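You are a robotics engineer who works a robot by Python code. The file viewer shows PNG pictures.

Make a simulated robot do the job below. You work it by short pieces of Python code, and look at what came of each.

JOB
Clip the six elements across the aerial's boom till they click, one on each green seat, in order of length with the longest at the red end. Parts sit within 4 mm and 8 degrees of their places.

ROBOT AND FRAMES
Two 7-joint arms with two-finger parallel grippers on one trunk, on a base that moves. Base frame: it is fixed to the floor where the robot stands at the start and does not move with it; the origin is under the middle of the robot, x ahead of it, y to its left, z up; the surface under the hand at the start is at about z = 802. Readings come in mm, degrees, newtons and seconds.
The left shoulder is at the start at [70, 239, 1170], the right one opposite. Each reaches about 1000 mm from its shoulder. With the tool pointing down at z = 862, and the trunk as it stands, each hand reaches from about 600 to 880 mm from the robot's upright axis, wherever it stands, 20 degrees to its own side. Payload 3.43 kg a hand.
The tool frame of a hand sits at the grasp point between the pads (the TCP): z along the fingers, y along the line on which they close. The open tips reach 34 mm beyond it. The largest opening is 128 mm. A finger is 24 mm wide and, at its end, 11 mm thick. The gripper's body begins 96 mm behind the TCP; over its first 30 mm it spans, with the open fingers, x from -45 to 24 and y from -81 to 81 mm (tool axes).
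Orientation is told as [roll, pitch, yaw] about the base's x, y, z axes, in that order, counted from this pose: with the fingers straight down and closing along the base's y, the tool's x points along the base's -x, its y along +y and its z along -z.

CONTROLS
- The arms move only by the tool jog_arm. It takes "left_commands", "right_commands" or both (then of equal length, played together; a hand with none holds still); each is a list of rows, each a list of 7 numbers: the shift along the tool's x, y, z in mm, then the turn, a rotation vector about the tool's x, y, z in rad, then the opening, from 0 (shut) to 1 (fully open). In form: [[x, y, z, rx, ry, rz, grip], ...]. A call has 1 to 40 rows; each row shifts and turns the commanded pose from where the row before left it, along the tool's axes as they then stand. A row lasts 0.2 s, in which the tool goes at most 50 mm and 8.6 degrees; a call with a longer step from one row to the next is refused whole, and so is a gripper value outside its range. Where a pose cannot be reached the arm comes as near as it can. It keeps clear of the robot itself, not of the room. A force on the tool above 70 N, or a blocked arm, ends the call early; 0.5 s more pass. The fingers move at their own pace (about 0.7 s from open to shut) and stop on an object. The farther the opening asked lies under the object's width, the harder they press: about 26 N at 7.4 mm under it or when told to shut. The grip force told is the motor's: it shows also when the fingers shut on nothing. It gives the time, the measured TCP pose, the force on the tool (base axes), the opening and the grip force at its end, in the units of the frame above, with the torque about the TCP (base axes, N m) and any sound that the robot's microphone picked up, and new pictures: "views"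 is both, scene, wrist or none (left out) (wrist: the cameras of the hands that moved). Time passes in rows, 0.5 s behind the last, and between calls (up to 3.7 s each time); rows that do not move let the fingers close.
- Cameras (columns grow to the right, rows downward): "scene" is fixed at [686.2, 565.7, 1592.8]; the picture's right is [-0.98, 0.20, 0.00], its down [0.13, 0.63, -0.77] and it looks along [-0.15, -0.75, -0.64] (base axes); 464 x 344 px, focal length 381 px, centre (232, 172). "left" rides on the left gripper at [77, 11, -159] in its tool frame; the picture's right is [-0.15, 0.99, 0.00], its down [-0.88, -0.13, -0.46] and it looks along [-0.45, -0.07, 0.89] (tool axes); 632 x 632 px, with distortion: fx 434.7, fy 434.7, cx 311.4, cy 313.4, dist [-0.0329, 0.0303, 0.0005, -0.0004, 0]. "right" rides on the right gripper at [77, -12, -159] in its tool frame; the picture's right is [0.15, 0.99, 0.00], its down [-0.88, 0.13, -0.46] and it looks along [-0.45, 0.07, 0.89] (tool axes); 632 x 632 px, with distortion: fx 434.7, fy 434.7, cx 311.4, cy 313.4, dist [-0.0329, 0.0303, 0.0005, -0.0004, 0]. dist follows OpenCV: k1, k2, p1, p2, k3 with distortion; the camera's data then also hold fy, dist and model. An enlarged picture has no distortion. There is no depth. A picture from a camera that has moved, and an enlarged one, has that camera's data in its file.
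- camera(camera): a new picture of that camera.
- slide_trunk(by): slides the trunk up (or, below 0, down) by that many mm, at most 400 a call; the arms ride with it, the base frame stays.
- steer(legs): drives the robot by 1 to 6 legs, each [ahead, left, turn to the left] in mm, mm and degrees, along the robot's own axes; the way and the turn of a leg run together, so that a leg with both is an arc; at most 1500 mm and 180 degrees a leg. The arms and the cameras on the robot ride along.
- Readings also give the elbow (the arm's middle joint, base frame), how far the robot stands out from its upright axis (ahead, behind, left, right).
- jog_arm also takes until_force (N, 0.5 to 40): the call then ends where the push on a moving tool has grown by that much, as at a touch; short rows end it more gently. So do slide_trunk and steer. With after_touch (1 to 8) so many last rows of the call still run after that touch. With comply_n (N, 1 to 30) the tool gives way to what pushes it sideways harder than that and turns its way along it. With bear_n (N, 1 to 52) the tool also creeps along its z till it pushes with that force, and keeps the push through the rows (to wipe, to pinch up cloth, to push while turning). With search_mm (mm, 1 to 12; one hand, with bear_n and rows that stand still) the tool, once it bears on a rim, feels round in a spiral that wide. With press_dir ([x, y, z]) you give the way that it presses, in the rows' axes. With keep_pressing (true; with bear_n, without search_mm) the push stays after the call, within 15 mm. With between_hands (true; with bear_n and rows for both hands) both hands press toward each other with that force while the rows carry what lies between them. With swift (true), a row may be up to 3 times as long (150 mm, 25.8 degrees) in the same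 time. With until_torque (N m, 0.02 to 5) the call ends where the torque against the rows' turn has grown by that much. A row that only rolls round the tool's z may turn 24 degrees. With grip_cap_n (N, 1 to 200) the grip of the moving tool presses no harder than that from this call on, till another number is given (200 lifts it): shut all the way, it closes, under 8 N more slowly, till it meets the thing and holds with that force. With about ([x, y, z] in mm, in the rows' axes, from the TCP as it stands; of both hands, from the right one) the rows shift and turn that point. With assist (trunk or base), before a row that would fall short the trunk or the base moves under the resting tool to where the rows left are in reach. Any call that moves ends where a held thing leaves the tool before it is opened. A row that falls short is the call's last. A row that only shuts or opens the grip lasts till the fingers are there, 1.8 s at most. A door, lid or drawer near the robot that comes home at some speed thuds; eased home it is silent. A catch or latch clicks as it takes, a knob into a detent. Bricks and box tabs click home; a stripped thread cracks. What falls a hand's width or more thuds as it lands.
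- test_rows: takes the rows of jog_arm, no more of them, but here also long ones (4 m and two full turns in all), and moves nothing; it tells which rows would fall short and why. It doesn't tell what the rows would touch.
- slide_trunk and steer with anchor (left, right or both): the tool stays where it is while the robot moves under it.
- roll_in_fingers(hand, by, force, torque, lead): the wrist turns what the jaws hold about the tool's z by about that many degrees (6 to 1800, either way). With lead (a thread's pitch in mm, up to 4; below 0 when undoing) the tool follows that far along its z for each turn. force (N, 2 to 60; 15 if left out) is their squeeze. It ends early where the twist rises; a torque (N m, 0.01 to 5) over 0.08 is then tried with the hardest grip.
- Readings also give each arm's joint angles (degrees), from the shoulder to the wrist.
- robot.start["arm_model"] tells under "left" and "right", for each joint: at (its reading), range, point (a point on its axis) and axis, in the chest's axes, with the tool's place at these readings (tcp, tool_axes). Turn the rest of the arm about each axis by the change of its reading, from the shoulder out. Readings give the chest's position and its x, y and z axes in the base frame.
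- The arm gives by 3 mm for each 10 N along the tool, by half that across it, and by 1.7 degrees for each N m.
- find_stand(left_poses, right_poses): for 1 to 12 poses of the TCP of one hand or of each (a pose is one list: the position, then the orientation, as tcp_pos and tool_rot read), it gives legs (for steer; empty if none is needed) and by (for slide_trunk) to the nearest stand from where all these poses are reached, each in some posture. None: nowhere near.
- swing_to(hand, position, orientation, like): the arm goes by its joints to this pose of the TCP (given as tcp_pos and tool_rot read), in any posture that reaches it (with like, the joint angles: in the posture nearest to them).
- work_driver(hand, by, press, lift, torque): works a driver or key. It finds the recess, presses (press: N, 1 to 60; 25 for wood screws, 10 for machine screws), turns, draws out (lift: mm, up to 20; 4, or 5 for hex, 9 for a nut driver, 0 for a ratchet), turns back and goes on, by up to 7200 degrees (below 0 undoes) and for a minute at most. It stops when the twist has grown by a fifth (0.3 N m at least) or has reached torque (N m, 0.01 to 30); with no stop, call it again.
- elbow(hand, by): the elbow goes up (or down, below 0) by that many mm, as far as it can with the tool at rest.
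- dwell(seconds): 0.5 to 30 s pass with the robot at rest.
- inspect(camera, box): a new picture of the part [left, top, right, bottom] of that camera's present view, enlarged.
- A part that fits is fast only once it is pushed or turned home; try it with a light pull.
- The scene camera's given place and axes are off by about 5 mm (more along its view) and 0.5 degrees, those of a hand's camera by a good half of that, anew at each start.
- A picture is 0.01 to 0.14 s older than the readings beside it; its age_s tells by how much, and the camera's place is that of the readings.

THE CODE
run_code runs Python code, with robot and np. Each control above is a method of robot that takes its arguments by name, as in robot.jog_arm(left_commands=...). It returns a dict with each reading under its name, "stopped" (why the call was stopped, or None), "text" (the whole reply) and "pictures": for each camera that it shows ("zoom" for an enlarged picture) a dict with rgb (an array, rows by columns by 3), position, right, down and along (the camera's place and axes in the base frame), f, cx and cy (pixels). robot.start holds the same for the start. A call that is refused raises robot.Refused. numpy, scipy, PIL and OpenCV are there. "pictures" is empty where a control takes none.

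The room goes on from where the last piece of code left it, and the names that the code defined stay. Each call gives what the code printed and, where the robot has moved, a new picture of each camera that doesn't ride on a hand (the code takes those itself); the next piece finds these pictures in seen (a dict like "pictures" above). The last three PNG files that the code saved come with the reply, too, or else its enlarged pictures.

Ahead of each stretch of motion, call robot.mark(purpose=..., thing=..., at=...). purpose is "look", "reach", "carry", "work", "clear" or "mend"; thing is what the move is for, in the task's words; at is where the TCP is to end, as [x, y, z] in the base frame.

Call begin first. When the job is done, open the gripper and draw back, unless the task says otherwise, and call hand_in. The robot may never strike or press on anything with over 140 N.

Request:
begin()

```text
The code runs in /workdir/runs/start0.
clock: 0.0
left_tcp_pos: [512.4, -99.5, 1049.5]
left_tool_rot: [0.2, 0.0, 0.0]
left_force: [0.3, -0.3, 1.5]
left_wrist_torque: [0.02, 0.0, -0.01]
left_opening: 128.1
left_finger_force: 0.0
left_joint angles: [90.8, 2.2, -72.4, 95.7, 92.5, -107.4, 94.0]
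left_elbow: [498.4, 227.8, 1184.4]
right_tcp_pos: [330.9, -504.1, 1165.4]
right_tool_rot: [0.0, 0.2, 0.1]
right_force: [0.0, 0.2, 0.1]
right_wrist_torque: [-0.02, 0.02, 0.01]
right_opening: 127.9
right_finger_force: 0.1
right_joint angles: [24.8, 100.6, 9.6, 122.1, -61.6, 112.7, -143.6]
right_elbow: [65.4, -659.2, 1260.4]
trunk travel left (down, up): [-650.0, 290.0]
robot x, y, heading: [2.2, 1.3, -0.0]
stands out: [581.0, 299.0, 306.0, 742.0]
chest position: [3.4, -2.1, 1169.4]
chest axes: [[1.0, 0.0, -0.0031], [0.0, 1.0, 0.0023], [0.0031, -0.0023, 1.0]]
at 0 s; pictures: scene
```

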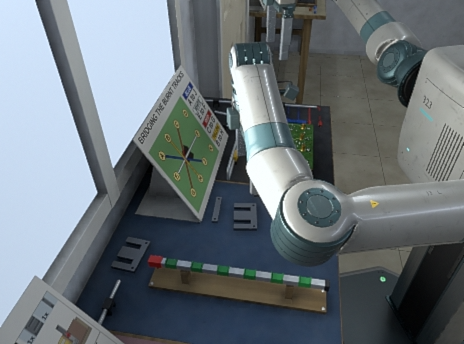

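```python
from PIL import Image
import json
print({k:(v if k not in('pictures','text') else None) for k,v in robot.start.items()})
def save(p,name,scale=1):
    im=Image.fromarray(np.asarray(p['rgb']).astype(np.uint8))
    if scale!=1: im=im.resize((int(im.width*scale),int(im.height*scale)),Image.LANCZOS)
    im.save(name)
L0=robot.camera(camera='left'); R0=robot.camera(camera='right'); S0=robot.camera(camera='scene')
print(L0['text'])
for r,n in((L0,'left'),(R0,'right'),(S0,'scene')):
    p=r['pictures'][n]; print({k:v for k,v in p.items() if k!='rgb'})
    save(p,n+'0.png',1.5 if n!='scene' else 2.5)
```

```text
{'stopped': None, 'text': None, 'clock': 0.0, 'left_tcp_pos': [512.4, -99.5, 1049.5], 'left_tool_rot': [0.2, 0.0, 0.0], 'left_force': [0.3, -0.3, 1.5], 'left_wrist_torque': [0.02, 0.0, -0.01], 'left_opening': 128.1, 'left_finger_force': 0.0, 'left_joint angles': [90.8, 2.2, -72.4, 95.7, 92.5, -107.4, 94.0], 'left_elbow': [498.4, 227.8, 1184.4], 'right_tcp_pos': [330.9, -504.1, 1165.4], 'right_tool_rot': [0.0, 0.2, 0.1], 'right_force': [0.0, 0.2, 0.1], 'right_wrist_torque': [-0.02, 0.02, 0.01], 'right_opening': 127.9, 'right_finger_force': 0.1, 'right_joint angles': [24.8, 100.6, 9.6, 122.1, -61.6, 112.7, -143.6], 'right_elbow': [65.4, -659.2, 1260.4], 'trunk travel left (down, up)': [-650.0, 290.0], 'robot x, y, heading': [2.2, 1.3, -0.0], 'stands out': [581.0, 299.0, 306.0, 742.0], 'chest position': [3.4, -2.1, 1169.4], 'chest axes': [[1.0, 0.0, -0.0031], [0.0, 1.0, 0.0023], [0.0031, -0.0023, 1.0]], 'pictures': None, 'arm_model': {'left': {'at': [90.75, 2.19, -72.36, 95.71, 92.47, -107.43, 94.04], 'range': [[-66.0, 170.0], [-23.0, 147.0], [-147.0, 147.0], [2.0, 144.0], [-164.0, 164.0], [-115.0, 115.0], [-172.0, 172.0]], 'point': [[66.4, 166.0, 0.2], [66.4, 242.2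, 0.0], [194.8, 247.1, 2.1], [495.5, 227.5, 16.9], [520.7, 123.3, 51.0], [505.2, -94.3, 120.3], [505.4, -94.5, 65.3]], 'axis': [[0.0, -1.0, 0.0023], [-0.0162, 0.0023, 0.9999], [-0.9991, -0.0383, -0.0161], [0.027, -0.305, -0.952], [0.0679, 0.9507, -0.3027], [-0.9976, 0.0696, -0.0054], [-0.0051, 0.0037, 1.0]], 'slides': [False, False, False, False, False, False, False], 'tcp': [506.4, -95.2, -115.7], 'tool_axes': [[-1.0, -0.0009, -0.0051], [-0.0009, 1.0, -0.0037], [0.0051, -0.0037, -1.0]]}, 'right': {'at': [24.76, 100.64, 9.56, 122.12, -61.64, 112.68, -143.59], 'range': [[-66.0, 170.0], [-23.0, 147.0], [-147.0, 147.0], [2.0, 144.0], [-164.0, 164.0], [-115.0, 115.0], [-172.0, 172.0]], 'point': [[66.4, -160.6, 0.9], [66.4, -236.7, 1.1], [56.4, -363.0, 22.9], [60.0, -656.5, 92.2], [151.9, -624.0, 148.4], [321.4, -498.2, 237.0], [321.7, -498.4, 182.0]], 'axis': [[0.0, -1.0, 0.0023], [-0.9068, -0.001, -0.4216], [-0.0779, -0.9824, 0.1698], [-0.5591, 0.184, 0.8084], [0.7405, 0.5494, 0.3871], [-0.5937, 0.8047, -0.0063], [0.005, -0.0041, -1.0]], 'slides': [False, False, False, False, False, False, False], 'tcp': [322.6, -499.2, 1.0], 'tool_axes': [[-1.0, -0.0002, -0.005], [-0.0002, 1.0, -0.0041], [0.005, -0.0041, -1.0]]}}}
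taken
{'position': array([ 436.7,  -89. , 1206.6]), 'right': array([0.1452, 0.9894, 0.0014]), 'down': array([ 0.8808, -0.13  ,  0.4552]), 'along': array([ 0.4505, -0.0649, -0.8904]), 'f': 434.7, 'cx': 311.4, 'cy': 313.4, 'fy': 434.7, 'dist': array([-0.0329,  0.0303,  0.0005, -0.0004,  0.    ]), 'model': 'radial', 'age_s': 0.03}
{'position': array([ 252.8, -515. , 1324.2]), 'right': array([-0.147 ,  0.9891,  0.0014]), 'down': array([0.881 , 0.1302, 0.4547]), 'along': array([ 0.4496,  0.0681, -0.8907]), 'f': 434.7, 'cx': 311.4, 'cy': 313.4, 'fy': 434.7, 'dist': array([-0.0329,  0.0303,  0.0005, -0.0004,  0.    ]), 'model': 'radial', 'age_s': 0.033}
{'position': array([ 686.2,  565.7, 1592.8]), 'right': array([-0.9801,  0.1986,  0.    ]), 'down': array([ 0.1269,  0.6264, -0.7691]), 'along': array([-0.1527, -0.7538, -0.6391]), 'f': 381.4, 'cx': 232.0, 'cy': 172.0, 'age_s': 0.048}
at 0 s; pictures: left0.png, right0.png, scene0.png
```

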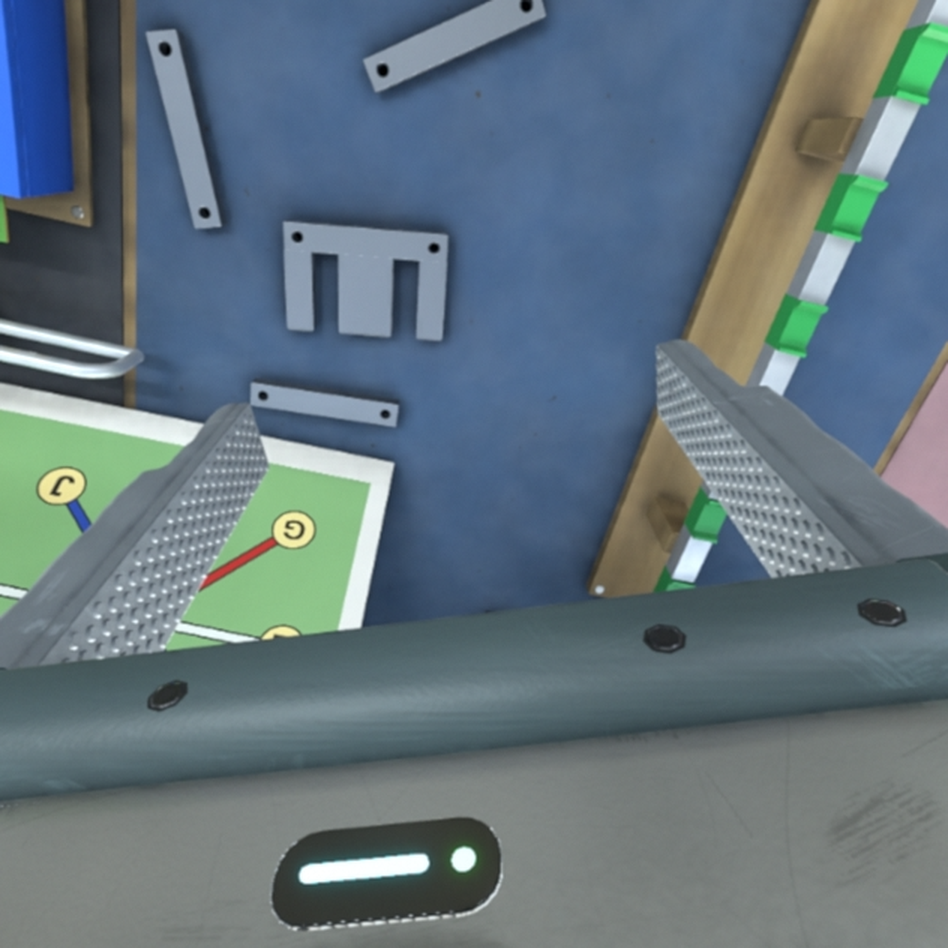

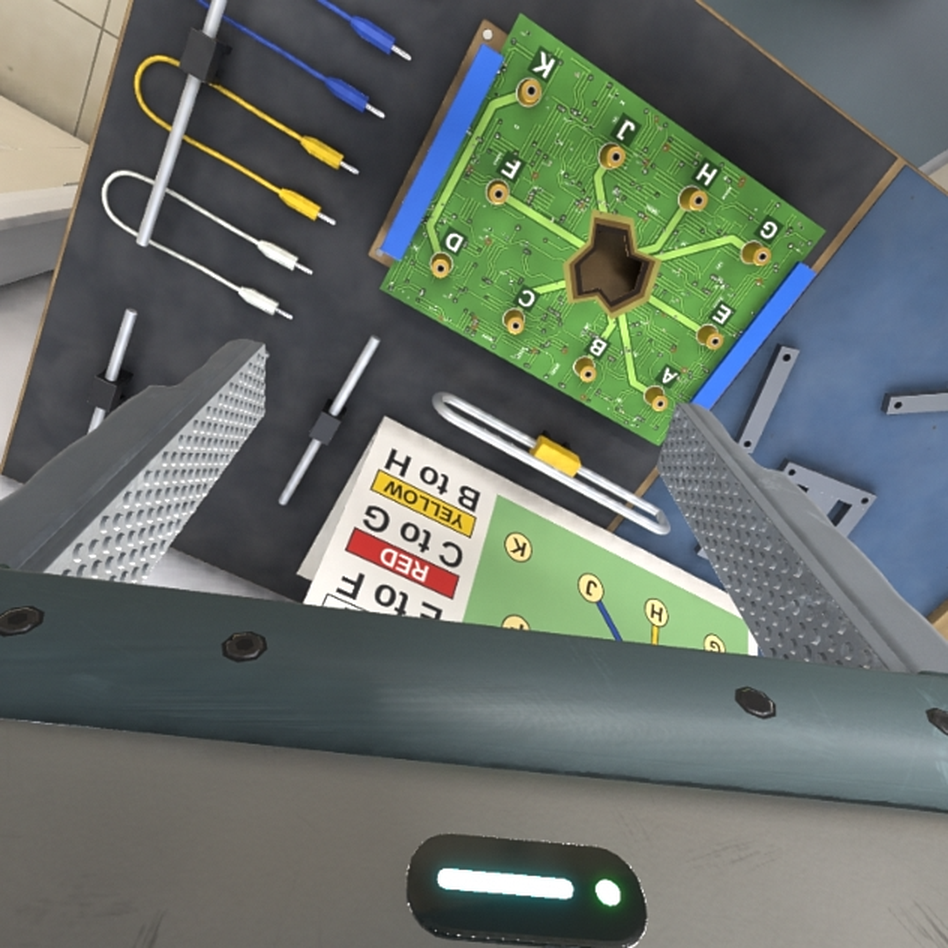

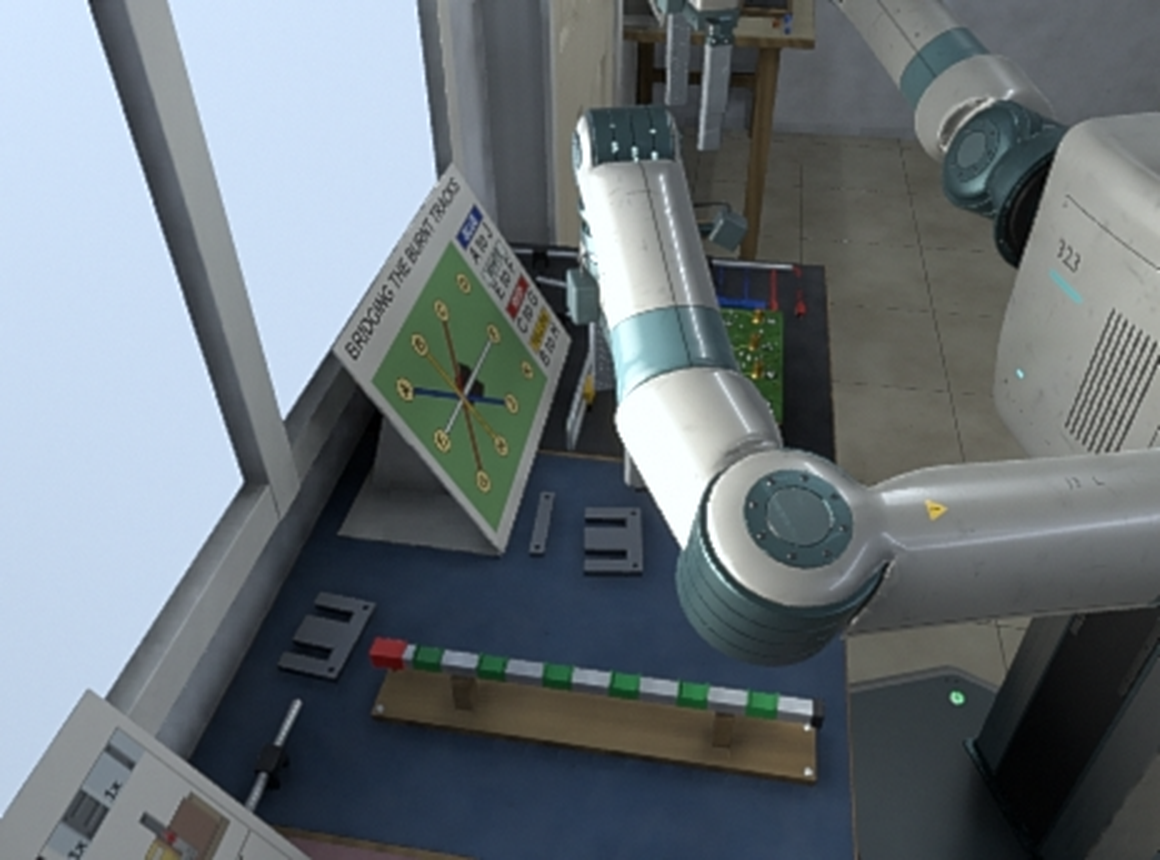

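```python
def zoom(cam,box,name):
    r=robot.inspect(camera=cam,box=box); p=r['pictures']['zoom']; save(p,name); return p
Z1=zoom('scene',[130,230,340,330],'z1.png')
Z2=zoom('scene',[190,80,340,200],'z2.png')
Z3=zoom('scene',[0,220,170,344],'z3.png')
print({k:v for k,v in Z1.items() if k!='rgb'},Z1['rgb'].shape)
```

```text
{'position': array([ 686.2,  565.7, 1592.8]), 'right': array([-0.9801,  0.1986,  0.    ]), 'down': array([ 0.1269,  0.6264, -0.7691]), 'along': array([-0.1527, -0.7538, -0.6391]), 'f': 842.7, 'cx': 225.4, 'cy': -36.0, 'age_s': 0.048} (344, 464, 3)
at 0 s; pictures: z1.png, z2.png, z3.png
```

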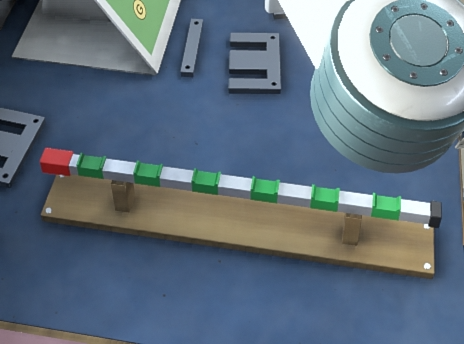

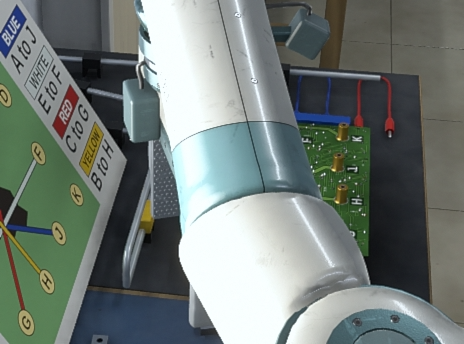

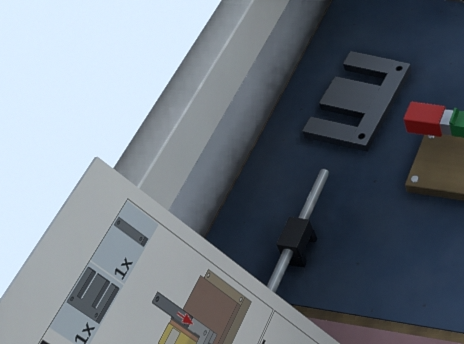

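```python
import cv2
from scipy.spatial.transform import Rotation as Rot
def ray(p,u,v):
    fy=p.get('fy',p['f'])
    if p.get('dist') is not None and np.any(np.asarray(p['dist'])!=0):
        K=np.array([[p['f'],0,p['cx']],[0,fy,p['cy']],[0,0,1.]])
        x,y=cv2.undistortPoints(np.array([[[u,v]]],float),K,np.asarray(p['dist'],float))[0,0]
    else: x,y=(u-p['cx'])/p['f'],(v-p['cy'])/fy
    d=x*np.asarray(p['right'])+y*np.asarray(p['down'])+np.asarray(p['along'])
    return np.asarray(p['position'],float),d/np.linalg.norm(d)
def atz(p,u,v,z):
    o,d=ray(p,u,v); return o+d*(z-o[2])/d[2]
def proj(p,P):
    P=np.atleast_2d(np.asarray(P,float))-np.asarray(p['position'])
    X=P@np.asarray(p['right']);Y=P@np.asarray(p['down']);Zc=P@np.asarray(p['along'])
    x,y=X/Zc,Y/Zc
    if p.get('dist') is not None:
        k1,k2,p1,p2,k3=p['dist'];r2=x*x+y*y;s=1+k1*r2+k2*r2*r2+k3*r2**3
        x,y=x*s+2*p1*x*y+p2*(r2+2*x*x),y*s+p1*(r2+2*y*y)+2*p2*x*y
    return np.stack([p['cx']+p['f']*x,p['cy']+p.get('fy',p['f'])*y],1)
def tri(*obs):
    A=np.zeros((3,3));b=np.zeros(3);rs=[]
    for p,u,v in obs:
        o,d=ray(p,u,v);M=np.eye(3)-np.outer(d,d);A+=M;b+=M@o;rs.append((o,M))
    X=np.linalg.solve(A,b);return X,[round(float(np.linalg.norm(M@(X-o))),1) for o,M in rs]
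np.set_printoptions(precision=1,suppress=True)
pl=L0['pictures']['left'];pr=R0['pictures']['right'];ps=S0['pictures']['scene']
def ortho(p,x0,x1,y0,y1,z,s=1.0):
    # up = +x, left = +y
    xs=x1-(np.arange(int((x1-x0)*s))+.5)/s; ys=y1-(np.arange(int((y1-y0)*s))+.5)/s
    X,Y=np.meshgrid(xs,ys,indexing='ij');P=np.stack([X.ravel(),Y.ravel(),np.full(X.size,z)],1)
    uv=proj(p,P); Q=P-p['position']; Zc=Q@p['along']; bad=(Zc<=1)|(np.hypot(Q@p['right'],Q@p['down'])>1.2*Zc)
    uv[bad]=-10
    uv=uv.reshape(X.shape+(2,)).astype(np.float32)
    return cv2.remap(np.asarray(p['rgb']).astype(np.uint8),uv[...,0],uv[...,1],cv2.INTER_CUBIC)
def grid(im,x0,x1,y0,y1,s,step=100):
    im=im.copy()
    for x in range(int(np.ceil(x0/step)*step),int(x1)+1,step):
        r=int((x1-x)*s);cv2.line(im,(0,r),(im.shape[1],r),(255,255,0),1);cv2.putText(im,str(x),(2,r-2),0,.4,(255,80,80),1)
    for y in range(int(np.ceil(y0/step)*step),int(y1)+1,step):
        c=int((y1-y)*s);cv2.line(im,(c,0),(c,im.shape[0]),(255,255,0),1);cv2.putText(im,str(y),(c+2,12),0,.4,(255,80,80),1)
    return im
for p,n in((ps,'s'),(pl,'l'),(pr,'r')):
    Image.fromarray(grid(ortho(p,100,1000,-900,500,802,0.9),100,1000,-900,500,.9)).save('o_'+n+'.png')
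```

```text
at 0 s; pictures: o_s.png, o_l.png, o_r.png
```

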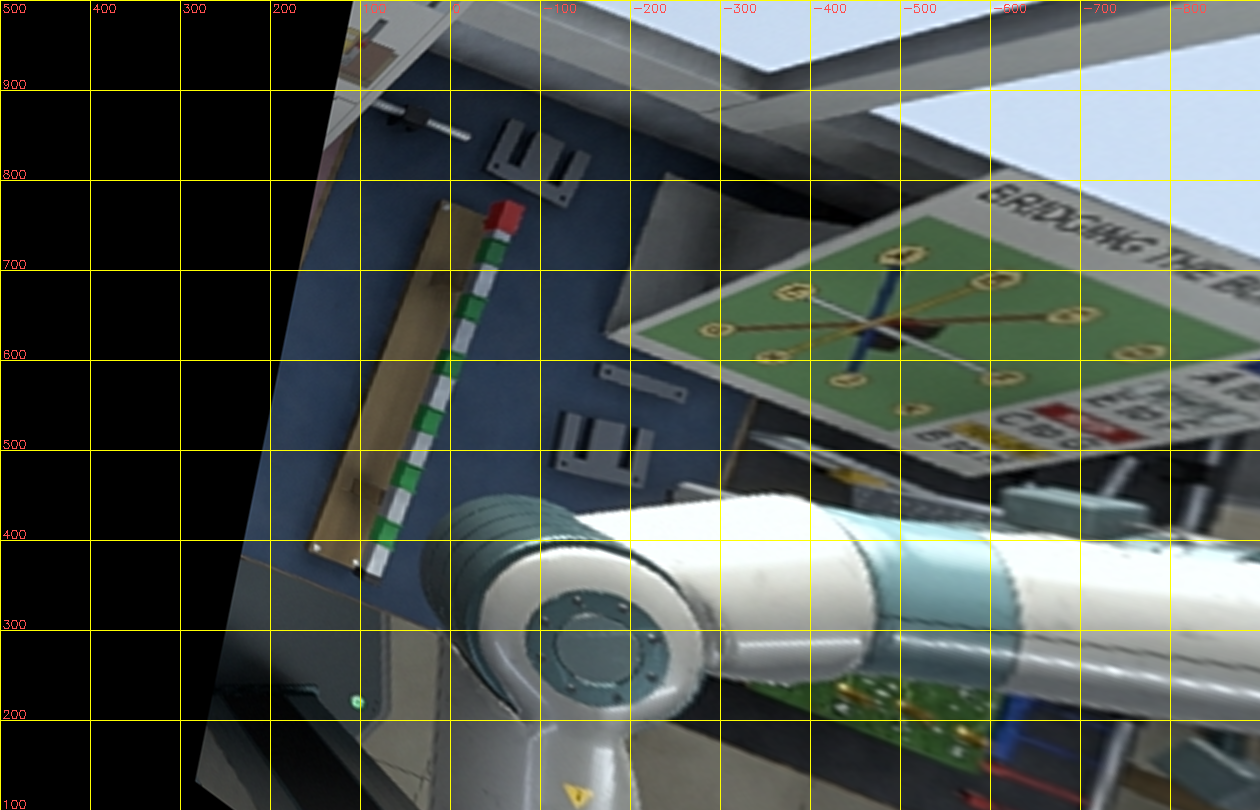

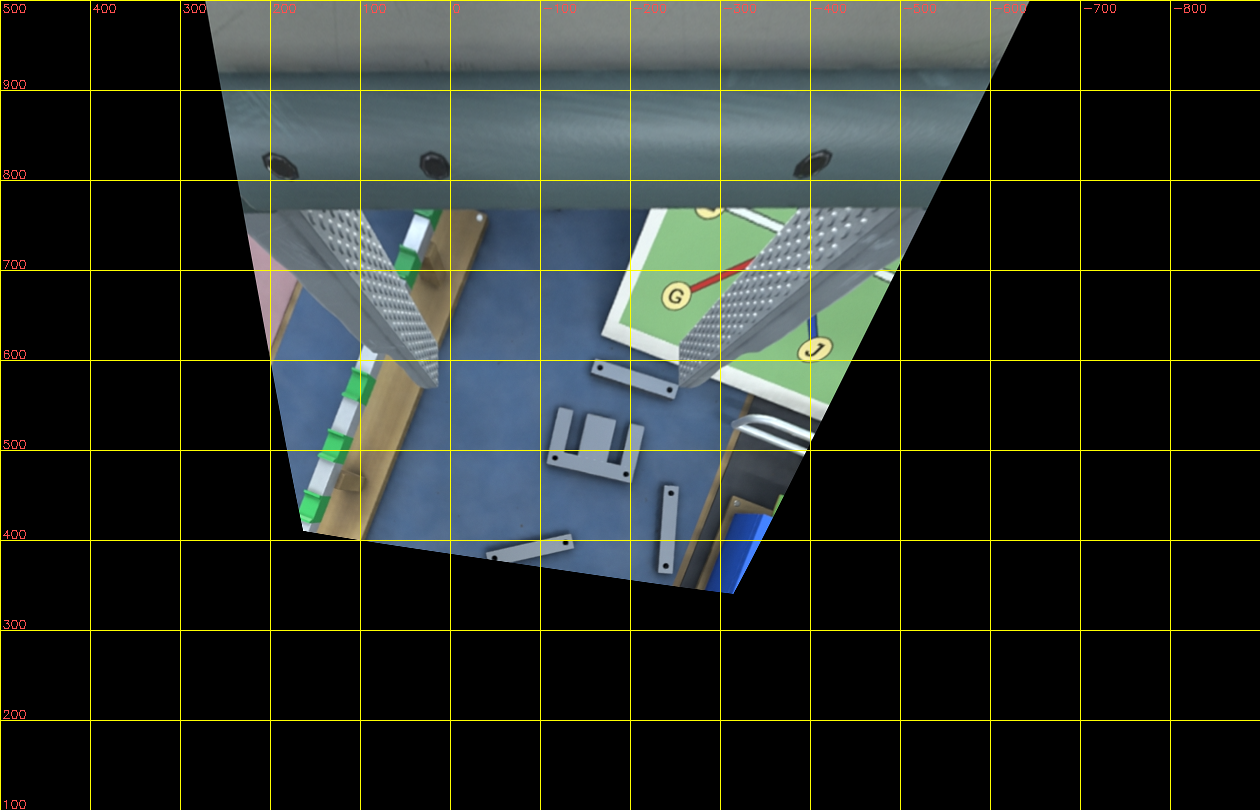

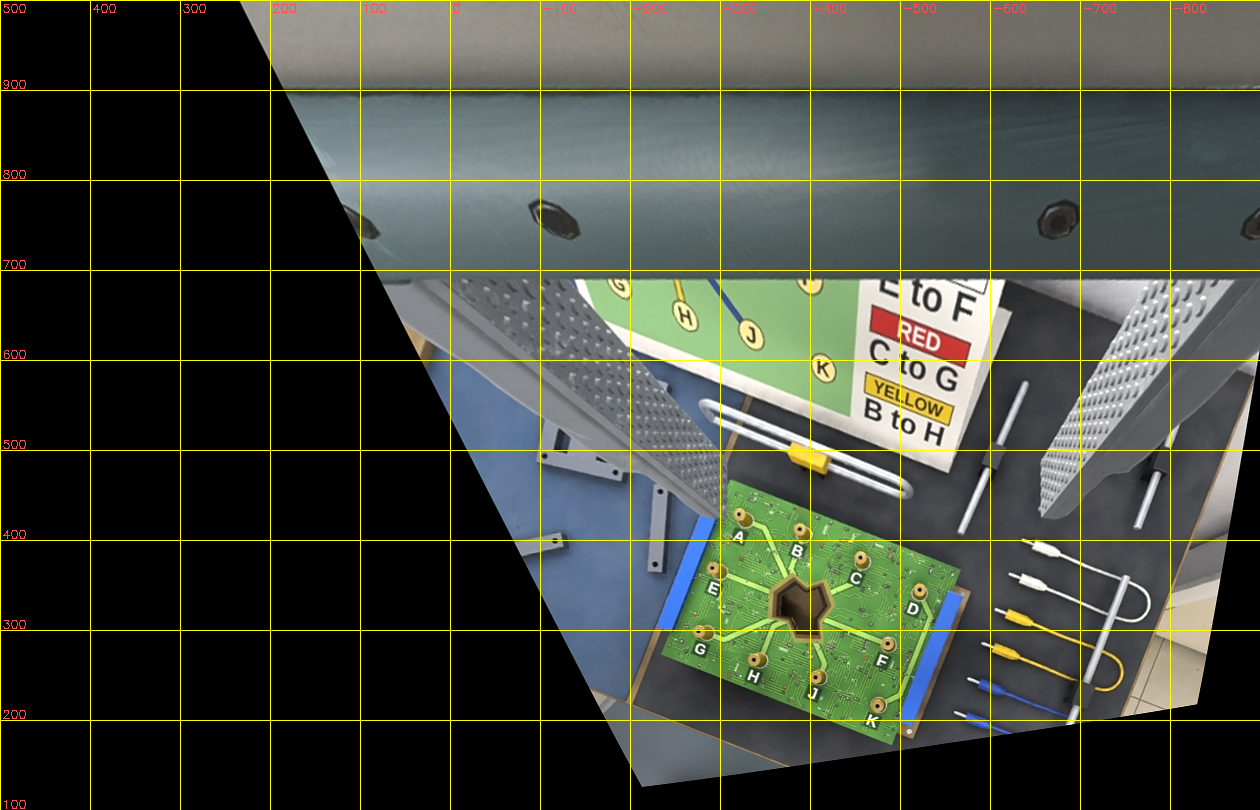

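```python
Za=zoom('right',[160,215,290,345],'z1.png')
Zb=zoom('right',[280,220,460,400],'z2.png')
Zc=zoom('right',[50,0,220,170],'z3.png')
```

```text
at 0 s; pictures: z1.png, z2.png, z3.png
```

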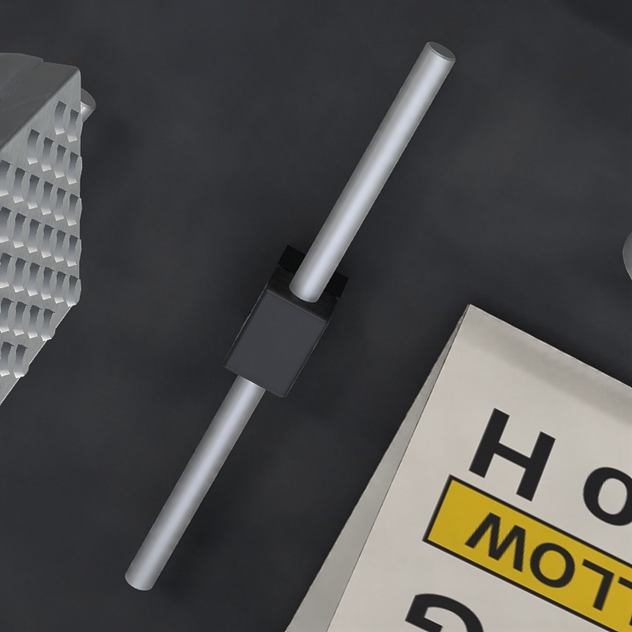

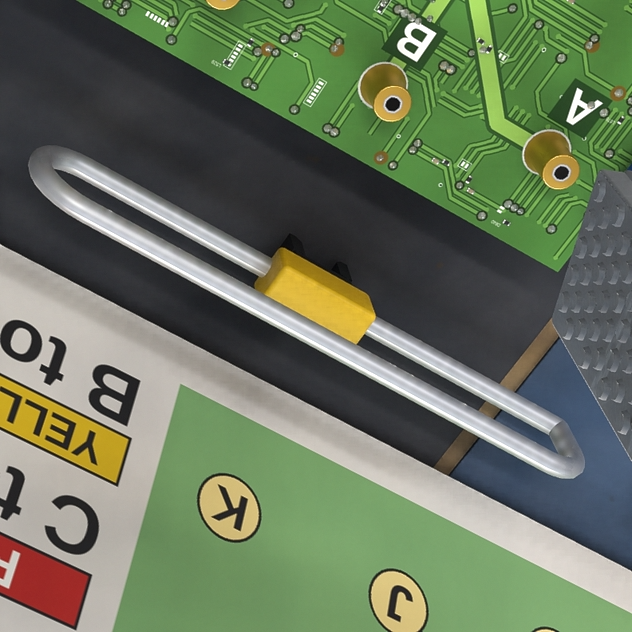

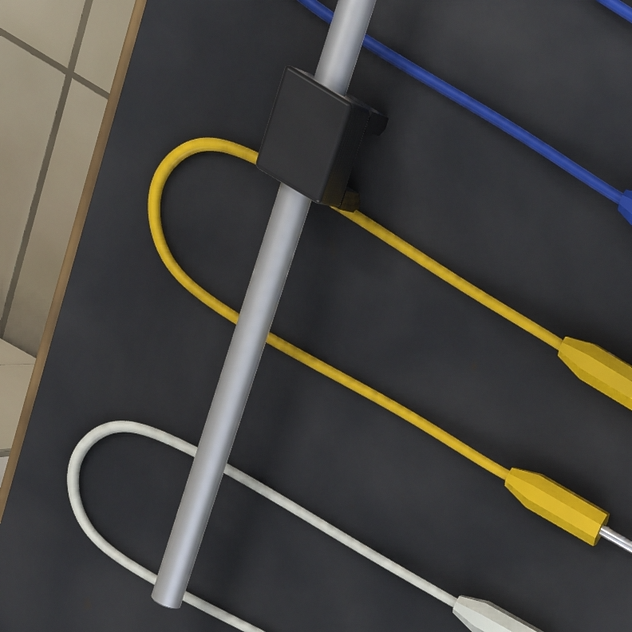

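```python
Zd=zoom('left',[490,100,632,242],'z1.png')
Ze=zoom('scene',[75,272,145,324],'z2.png'); save(Ze,'z2.png',2)
Zf=zoom('right',[20,190,140,310],'z3.png')
```

```text
at 0 s; pictures: z1.png, z2.png, z3.png
```

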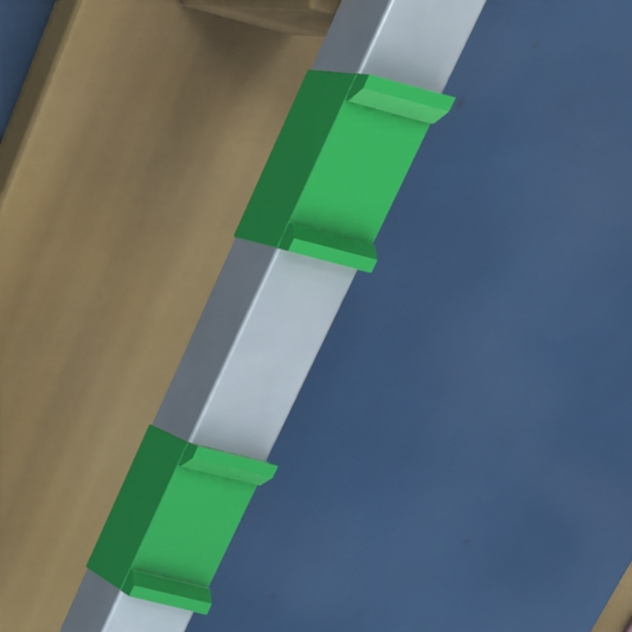

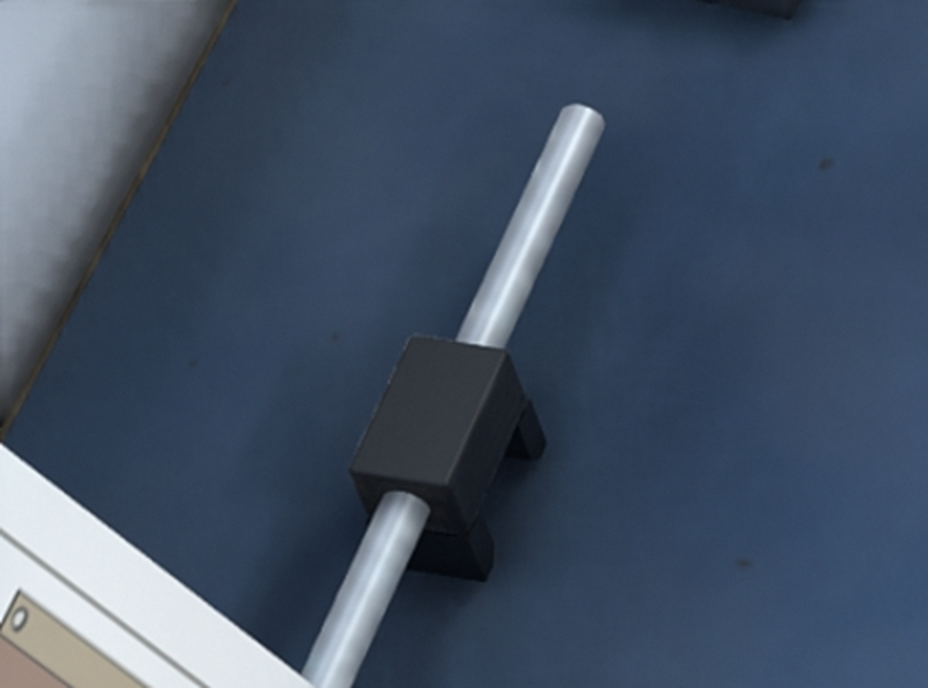

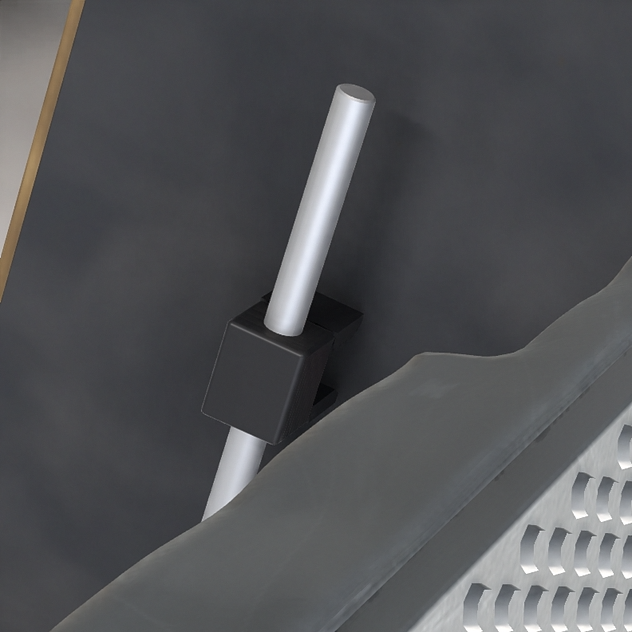

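```python
def mosaic(ps_,name,cols=2):
    ims=[np.asarray(p['rgb']).astype(np.uint8) if isinstance(p,dict) else p for p in ps_]
    while len(ims)%cols: ims.append(np.zeros_like(ims[0]))
    Image.fromarray(np.vstack([np.hstack(ims[i:i+cols]) for i in range(0,len(ims),cols)])).save(name)
def zz(cam,box): return robot.inspect(camera=cam,box=[int(b) for b in box])['pictures']['zoom']
tiles=[zz('scene',[c*116,r*86,c*116+116,r*86+86]) for r in range(4) for c in range(4)]
mosaic(tiles,'z1.png',4)
```

```text
at 0 s; pictures: z1.png
```

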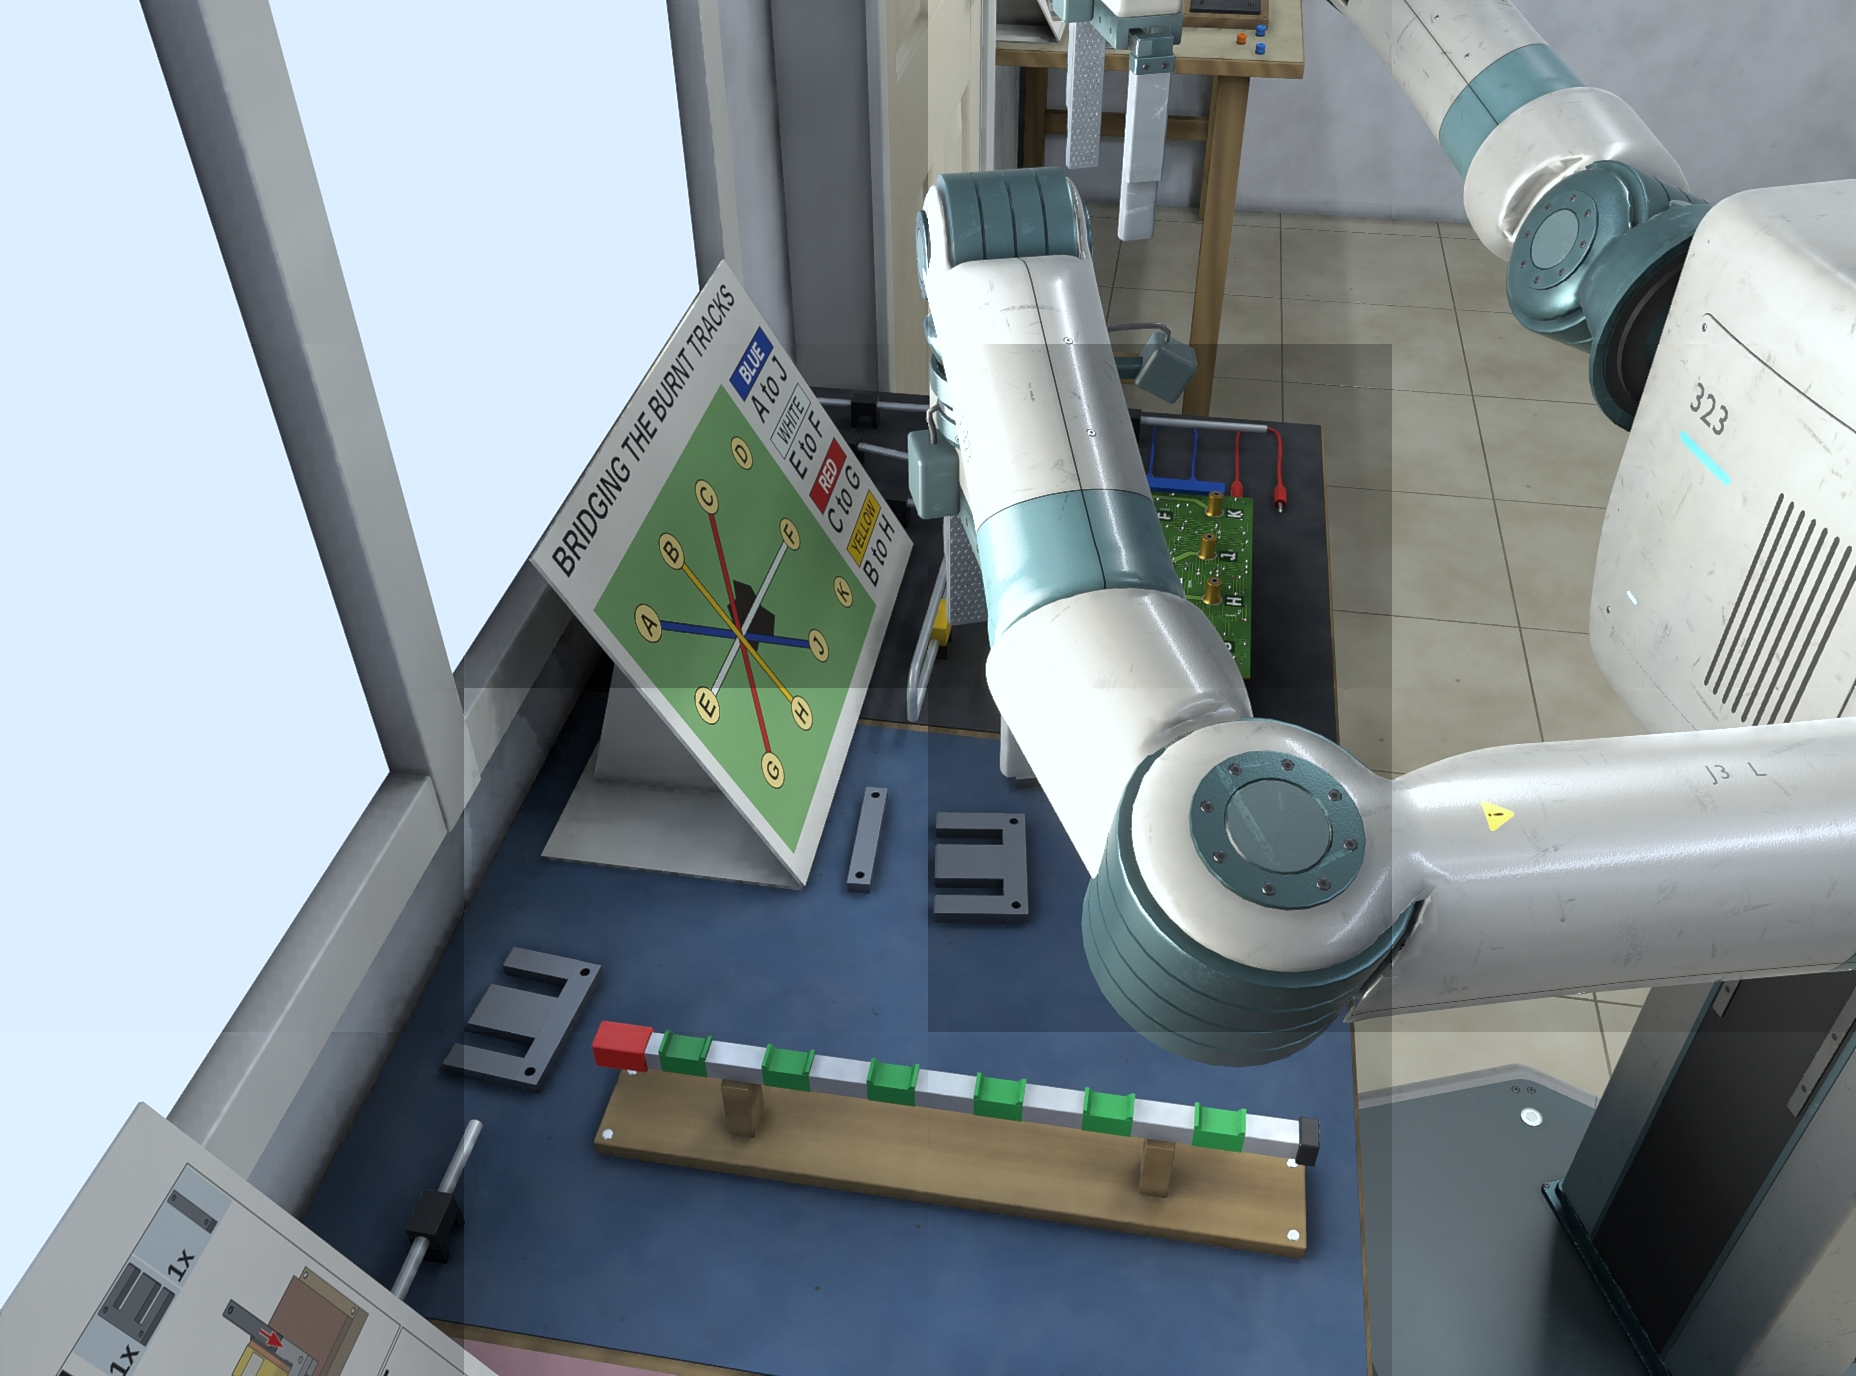

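```python
def S(u,v): return (ps,(u+.5)/4,(v+.5)/4)
print(tiles[0]['cx'],tiles[0]['cy'],tiles[0]['f'],tiles[5]['cx'],tiles[5]['cy'])
def S(u,v): return (tiles[0],u,v)
def Lc(u,v): return (pl,(u+.5)/1.5-.5,(v+.5)/1.5-.5)
def Rc(u,v): return (pr,(u+.5)/1.5-.5,(v+.5)/1.5-.5)
print('E holes',tri(S(1016,905),Lc(434,247)),tri(S(1013,821),Lc(297,237)),tri(Lc(434,247),Rc(867,499)),tri(Lc(297,237),Rc(793,471)))
print('I holes',tri(S(860,874),Lc(385,413)),tri(S(875,794),Lc(263,395)))
print('I2',tri(Lc(165,48),Rc(789,355)),tri(Lc(204,212),Rc(748,444)),tri(Lc(382,70),Rc(895,404)))
print('screw',tri(S(632,1072),Lc(599,590)))
print('sign corner',tri(S(804,887),Lc(394,463)))
for z in(830,835):
  print(z,'e6',atz(*S(860,447),z),atz(Za,85,102,z))
  print('e3',atz(Za,440,53,z),atz(Za,139,581,z),np.linalg.norm(atz(Za,440,53,z)-atz(Za,139,581,z)))
  print('e4',atz(Zf,356,94,z),atz(Zf,283,328,z),atz(*S(864,405),z))
  print('e5',atz(Zc,166,602,z),atz(Zc,331,88,z),atz(*S(1266,429),z))
  print('e1',atz(Ze,583/2,115/2,z),atz(Ze,406/2,505/2,z))
  print('dip',atz(Zb,40,165,z+10),atz(Zb,578,455,z+10))
```

```text
928.0 688.0 1525.6 464.0 344.0
E holes (array([ 488.2, -115.1,  813.5]), [1.2, 1.2]) (array([ 471.2, -191.4,  816.5]), [0.9, 0.9]) (array([ 487.1, -114.8,  815.8]), [2.0, 2.0]) (array([ 470.3, -191.5,  814.8]), [1.9, 1.9])
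I holes (array([ 586.7, -164.5,  813. ]), [0.0, 0.0]) (array([ 562.6, -238.9,  815.4]), [0.5, 0.5])
I2 (array([ 370.5, -234.1,  814. ]), [2.6, 2.6]) (array([ 450.1, -240.2,  815. ]), [1.1, 1.1]) (array([ 397. , -127.2,  811.7]), [1.2, 1.2])
screw (array([752.5, -33.4, 808.2]), [1.2, 1.2])
sign corner (array([ 626.3, -167. ,  805.8]), [0.3, 0.3])
830 e6 [ 496.  -704.1  830. ] [ 424.2 -647.8  830. ]
e3 [ 399.6 -563.9  830. ] [ 556.7 -632.3  830. ] 171.3276780635469
e4 [ 405.2 -749.8  830. ] [ 462.4 -770.9  830. ] [ 478.6 -783.9  830. ]
e5 [ 353.9 -738.4  830. ] [ 217.9 -686.1  830. ] [  99.1 -658.5  830. ]
e1 [840.7   2.1 830. ] [867.5  73.1 830. ]
dip [ 439.3 -510.6  840. ] [ 524.4 -297.   840. ]
835 e6 [ 497.2 -695.7  835. ] [ 422.5 -646.4  835. ]
e3 [ 398.1 -563.4  835. ] [ 553.6 -631.1  835. ] 169.5942940281003
e4 [ 403.7 -747.4  835. ] [ 460.3 -768.3  835. ] [ 479.9 -775.1  835. ]
e5 [ 352.9 -736.1  835. ] [ 218.3 -684.4  835. ] [ 103.  -650.5  835. ]
e1 [839.7   5.8 835. ] [866.3  76.3 835. ]
dip [ 437.4 -510.6  845. ] [ 521.6 -299.2  845. ]
at 0 s; pictures: none, as the robot has not moved
```

```python
print('G',tri(S(773,770),Lc(294,529)),'J',tri(S(819,645),Lc(61,485)),tri(S(819,645),Rc(591,588)),'K',tri(S(843,592),Rc(518,547)),'H',tri(S(802,712),Rc(656,612)))
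print('sign right bottom',tri(S(912,543),(Za,469,305)))
print(Za['cx'],Za['cy'],Za['f'],Za['along'],Za.get('dist'))
LA=[zz('left',b) for b in([526,0,632,106],[510,85,616,191],[480,165,586,271],[380,310,486,416])]
mosaic(LA,'z1.png')
SA=[zz('scene',b) for b in([140,240,218,298],[200,246,278,304],[260,260,338,318],[205,135,283,193])]
mosaic([cv2.resize(np.asarray(p['rgb']).astype(np.uint8),None,fx=2,fy=2,interpolation=cv2.INTER_CUBIC) for p in SA],'z2.png')
```

```text
G (array([ 636.1, -227.2,  863.1]), [0.9, 0.9]) J (array([ 584.2, -356.6,  866.4]), [1.4, 1.4]) (array([ 583.6, -357.1,  866.4]), [1.6, 1.6]) K (array([ 553.7, -427.2,  862.3]), [1.8, 1.8]) H (array([ 606.5, -289.7,  859.1]), [1.4, 1.4])
sign right bottom (array([ 472.2, -553.4,  814.5]), [2.2, 2.2])
735.5 478.4 2102.1 [ 0.4  0.1 -0.9] None
at 0 s; pictures: z1.png, z2.png
```

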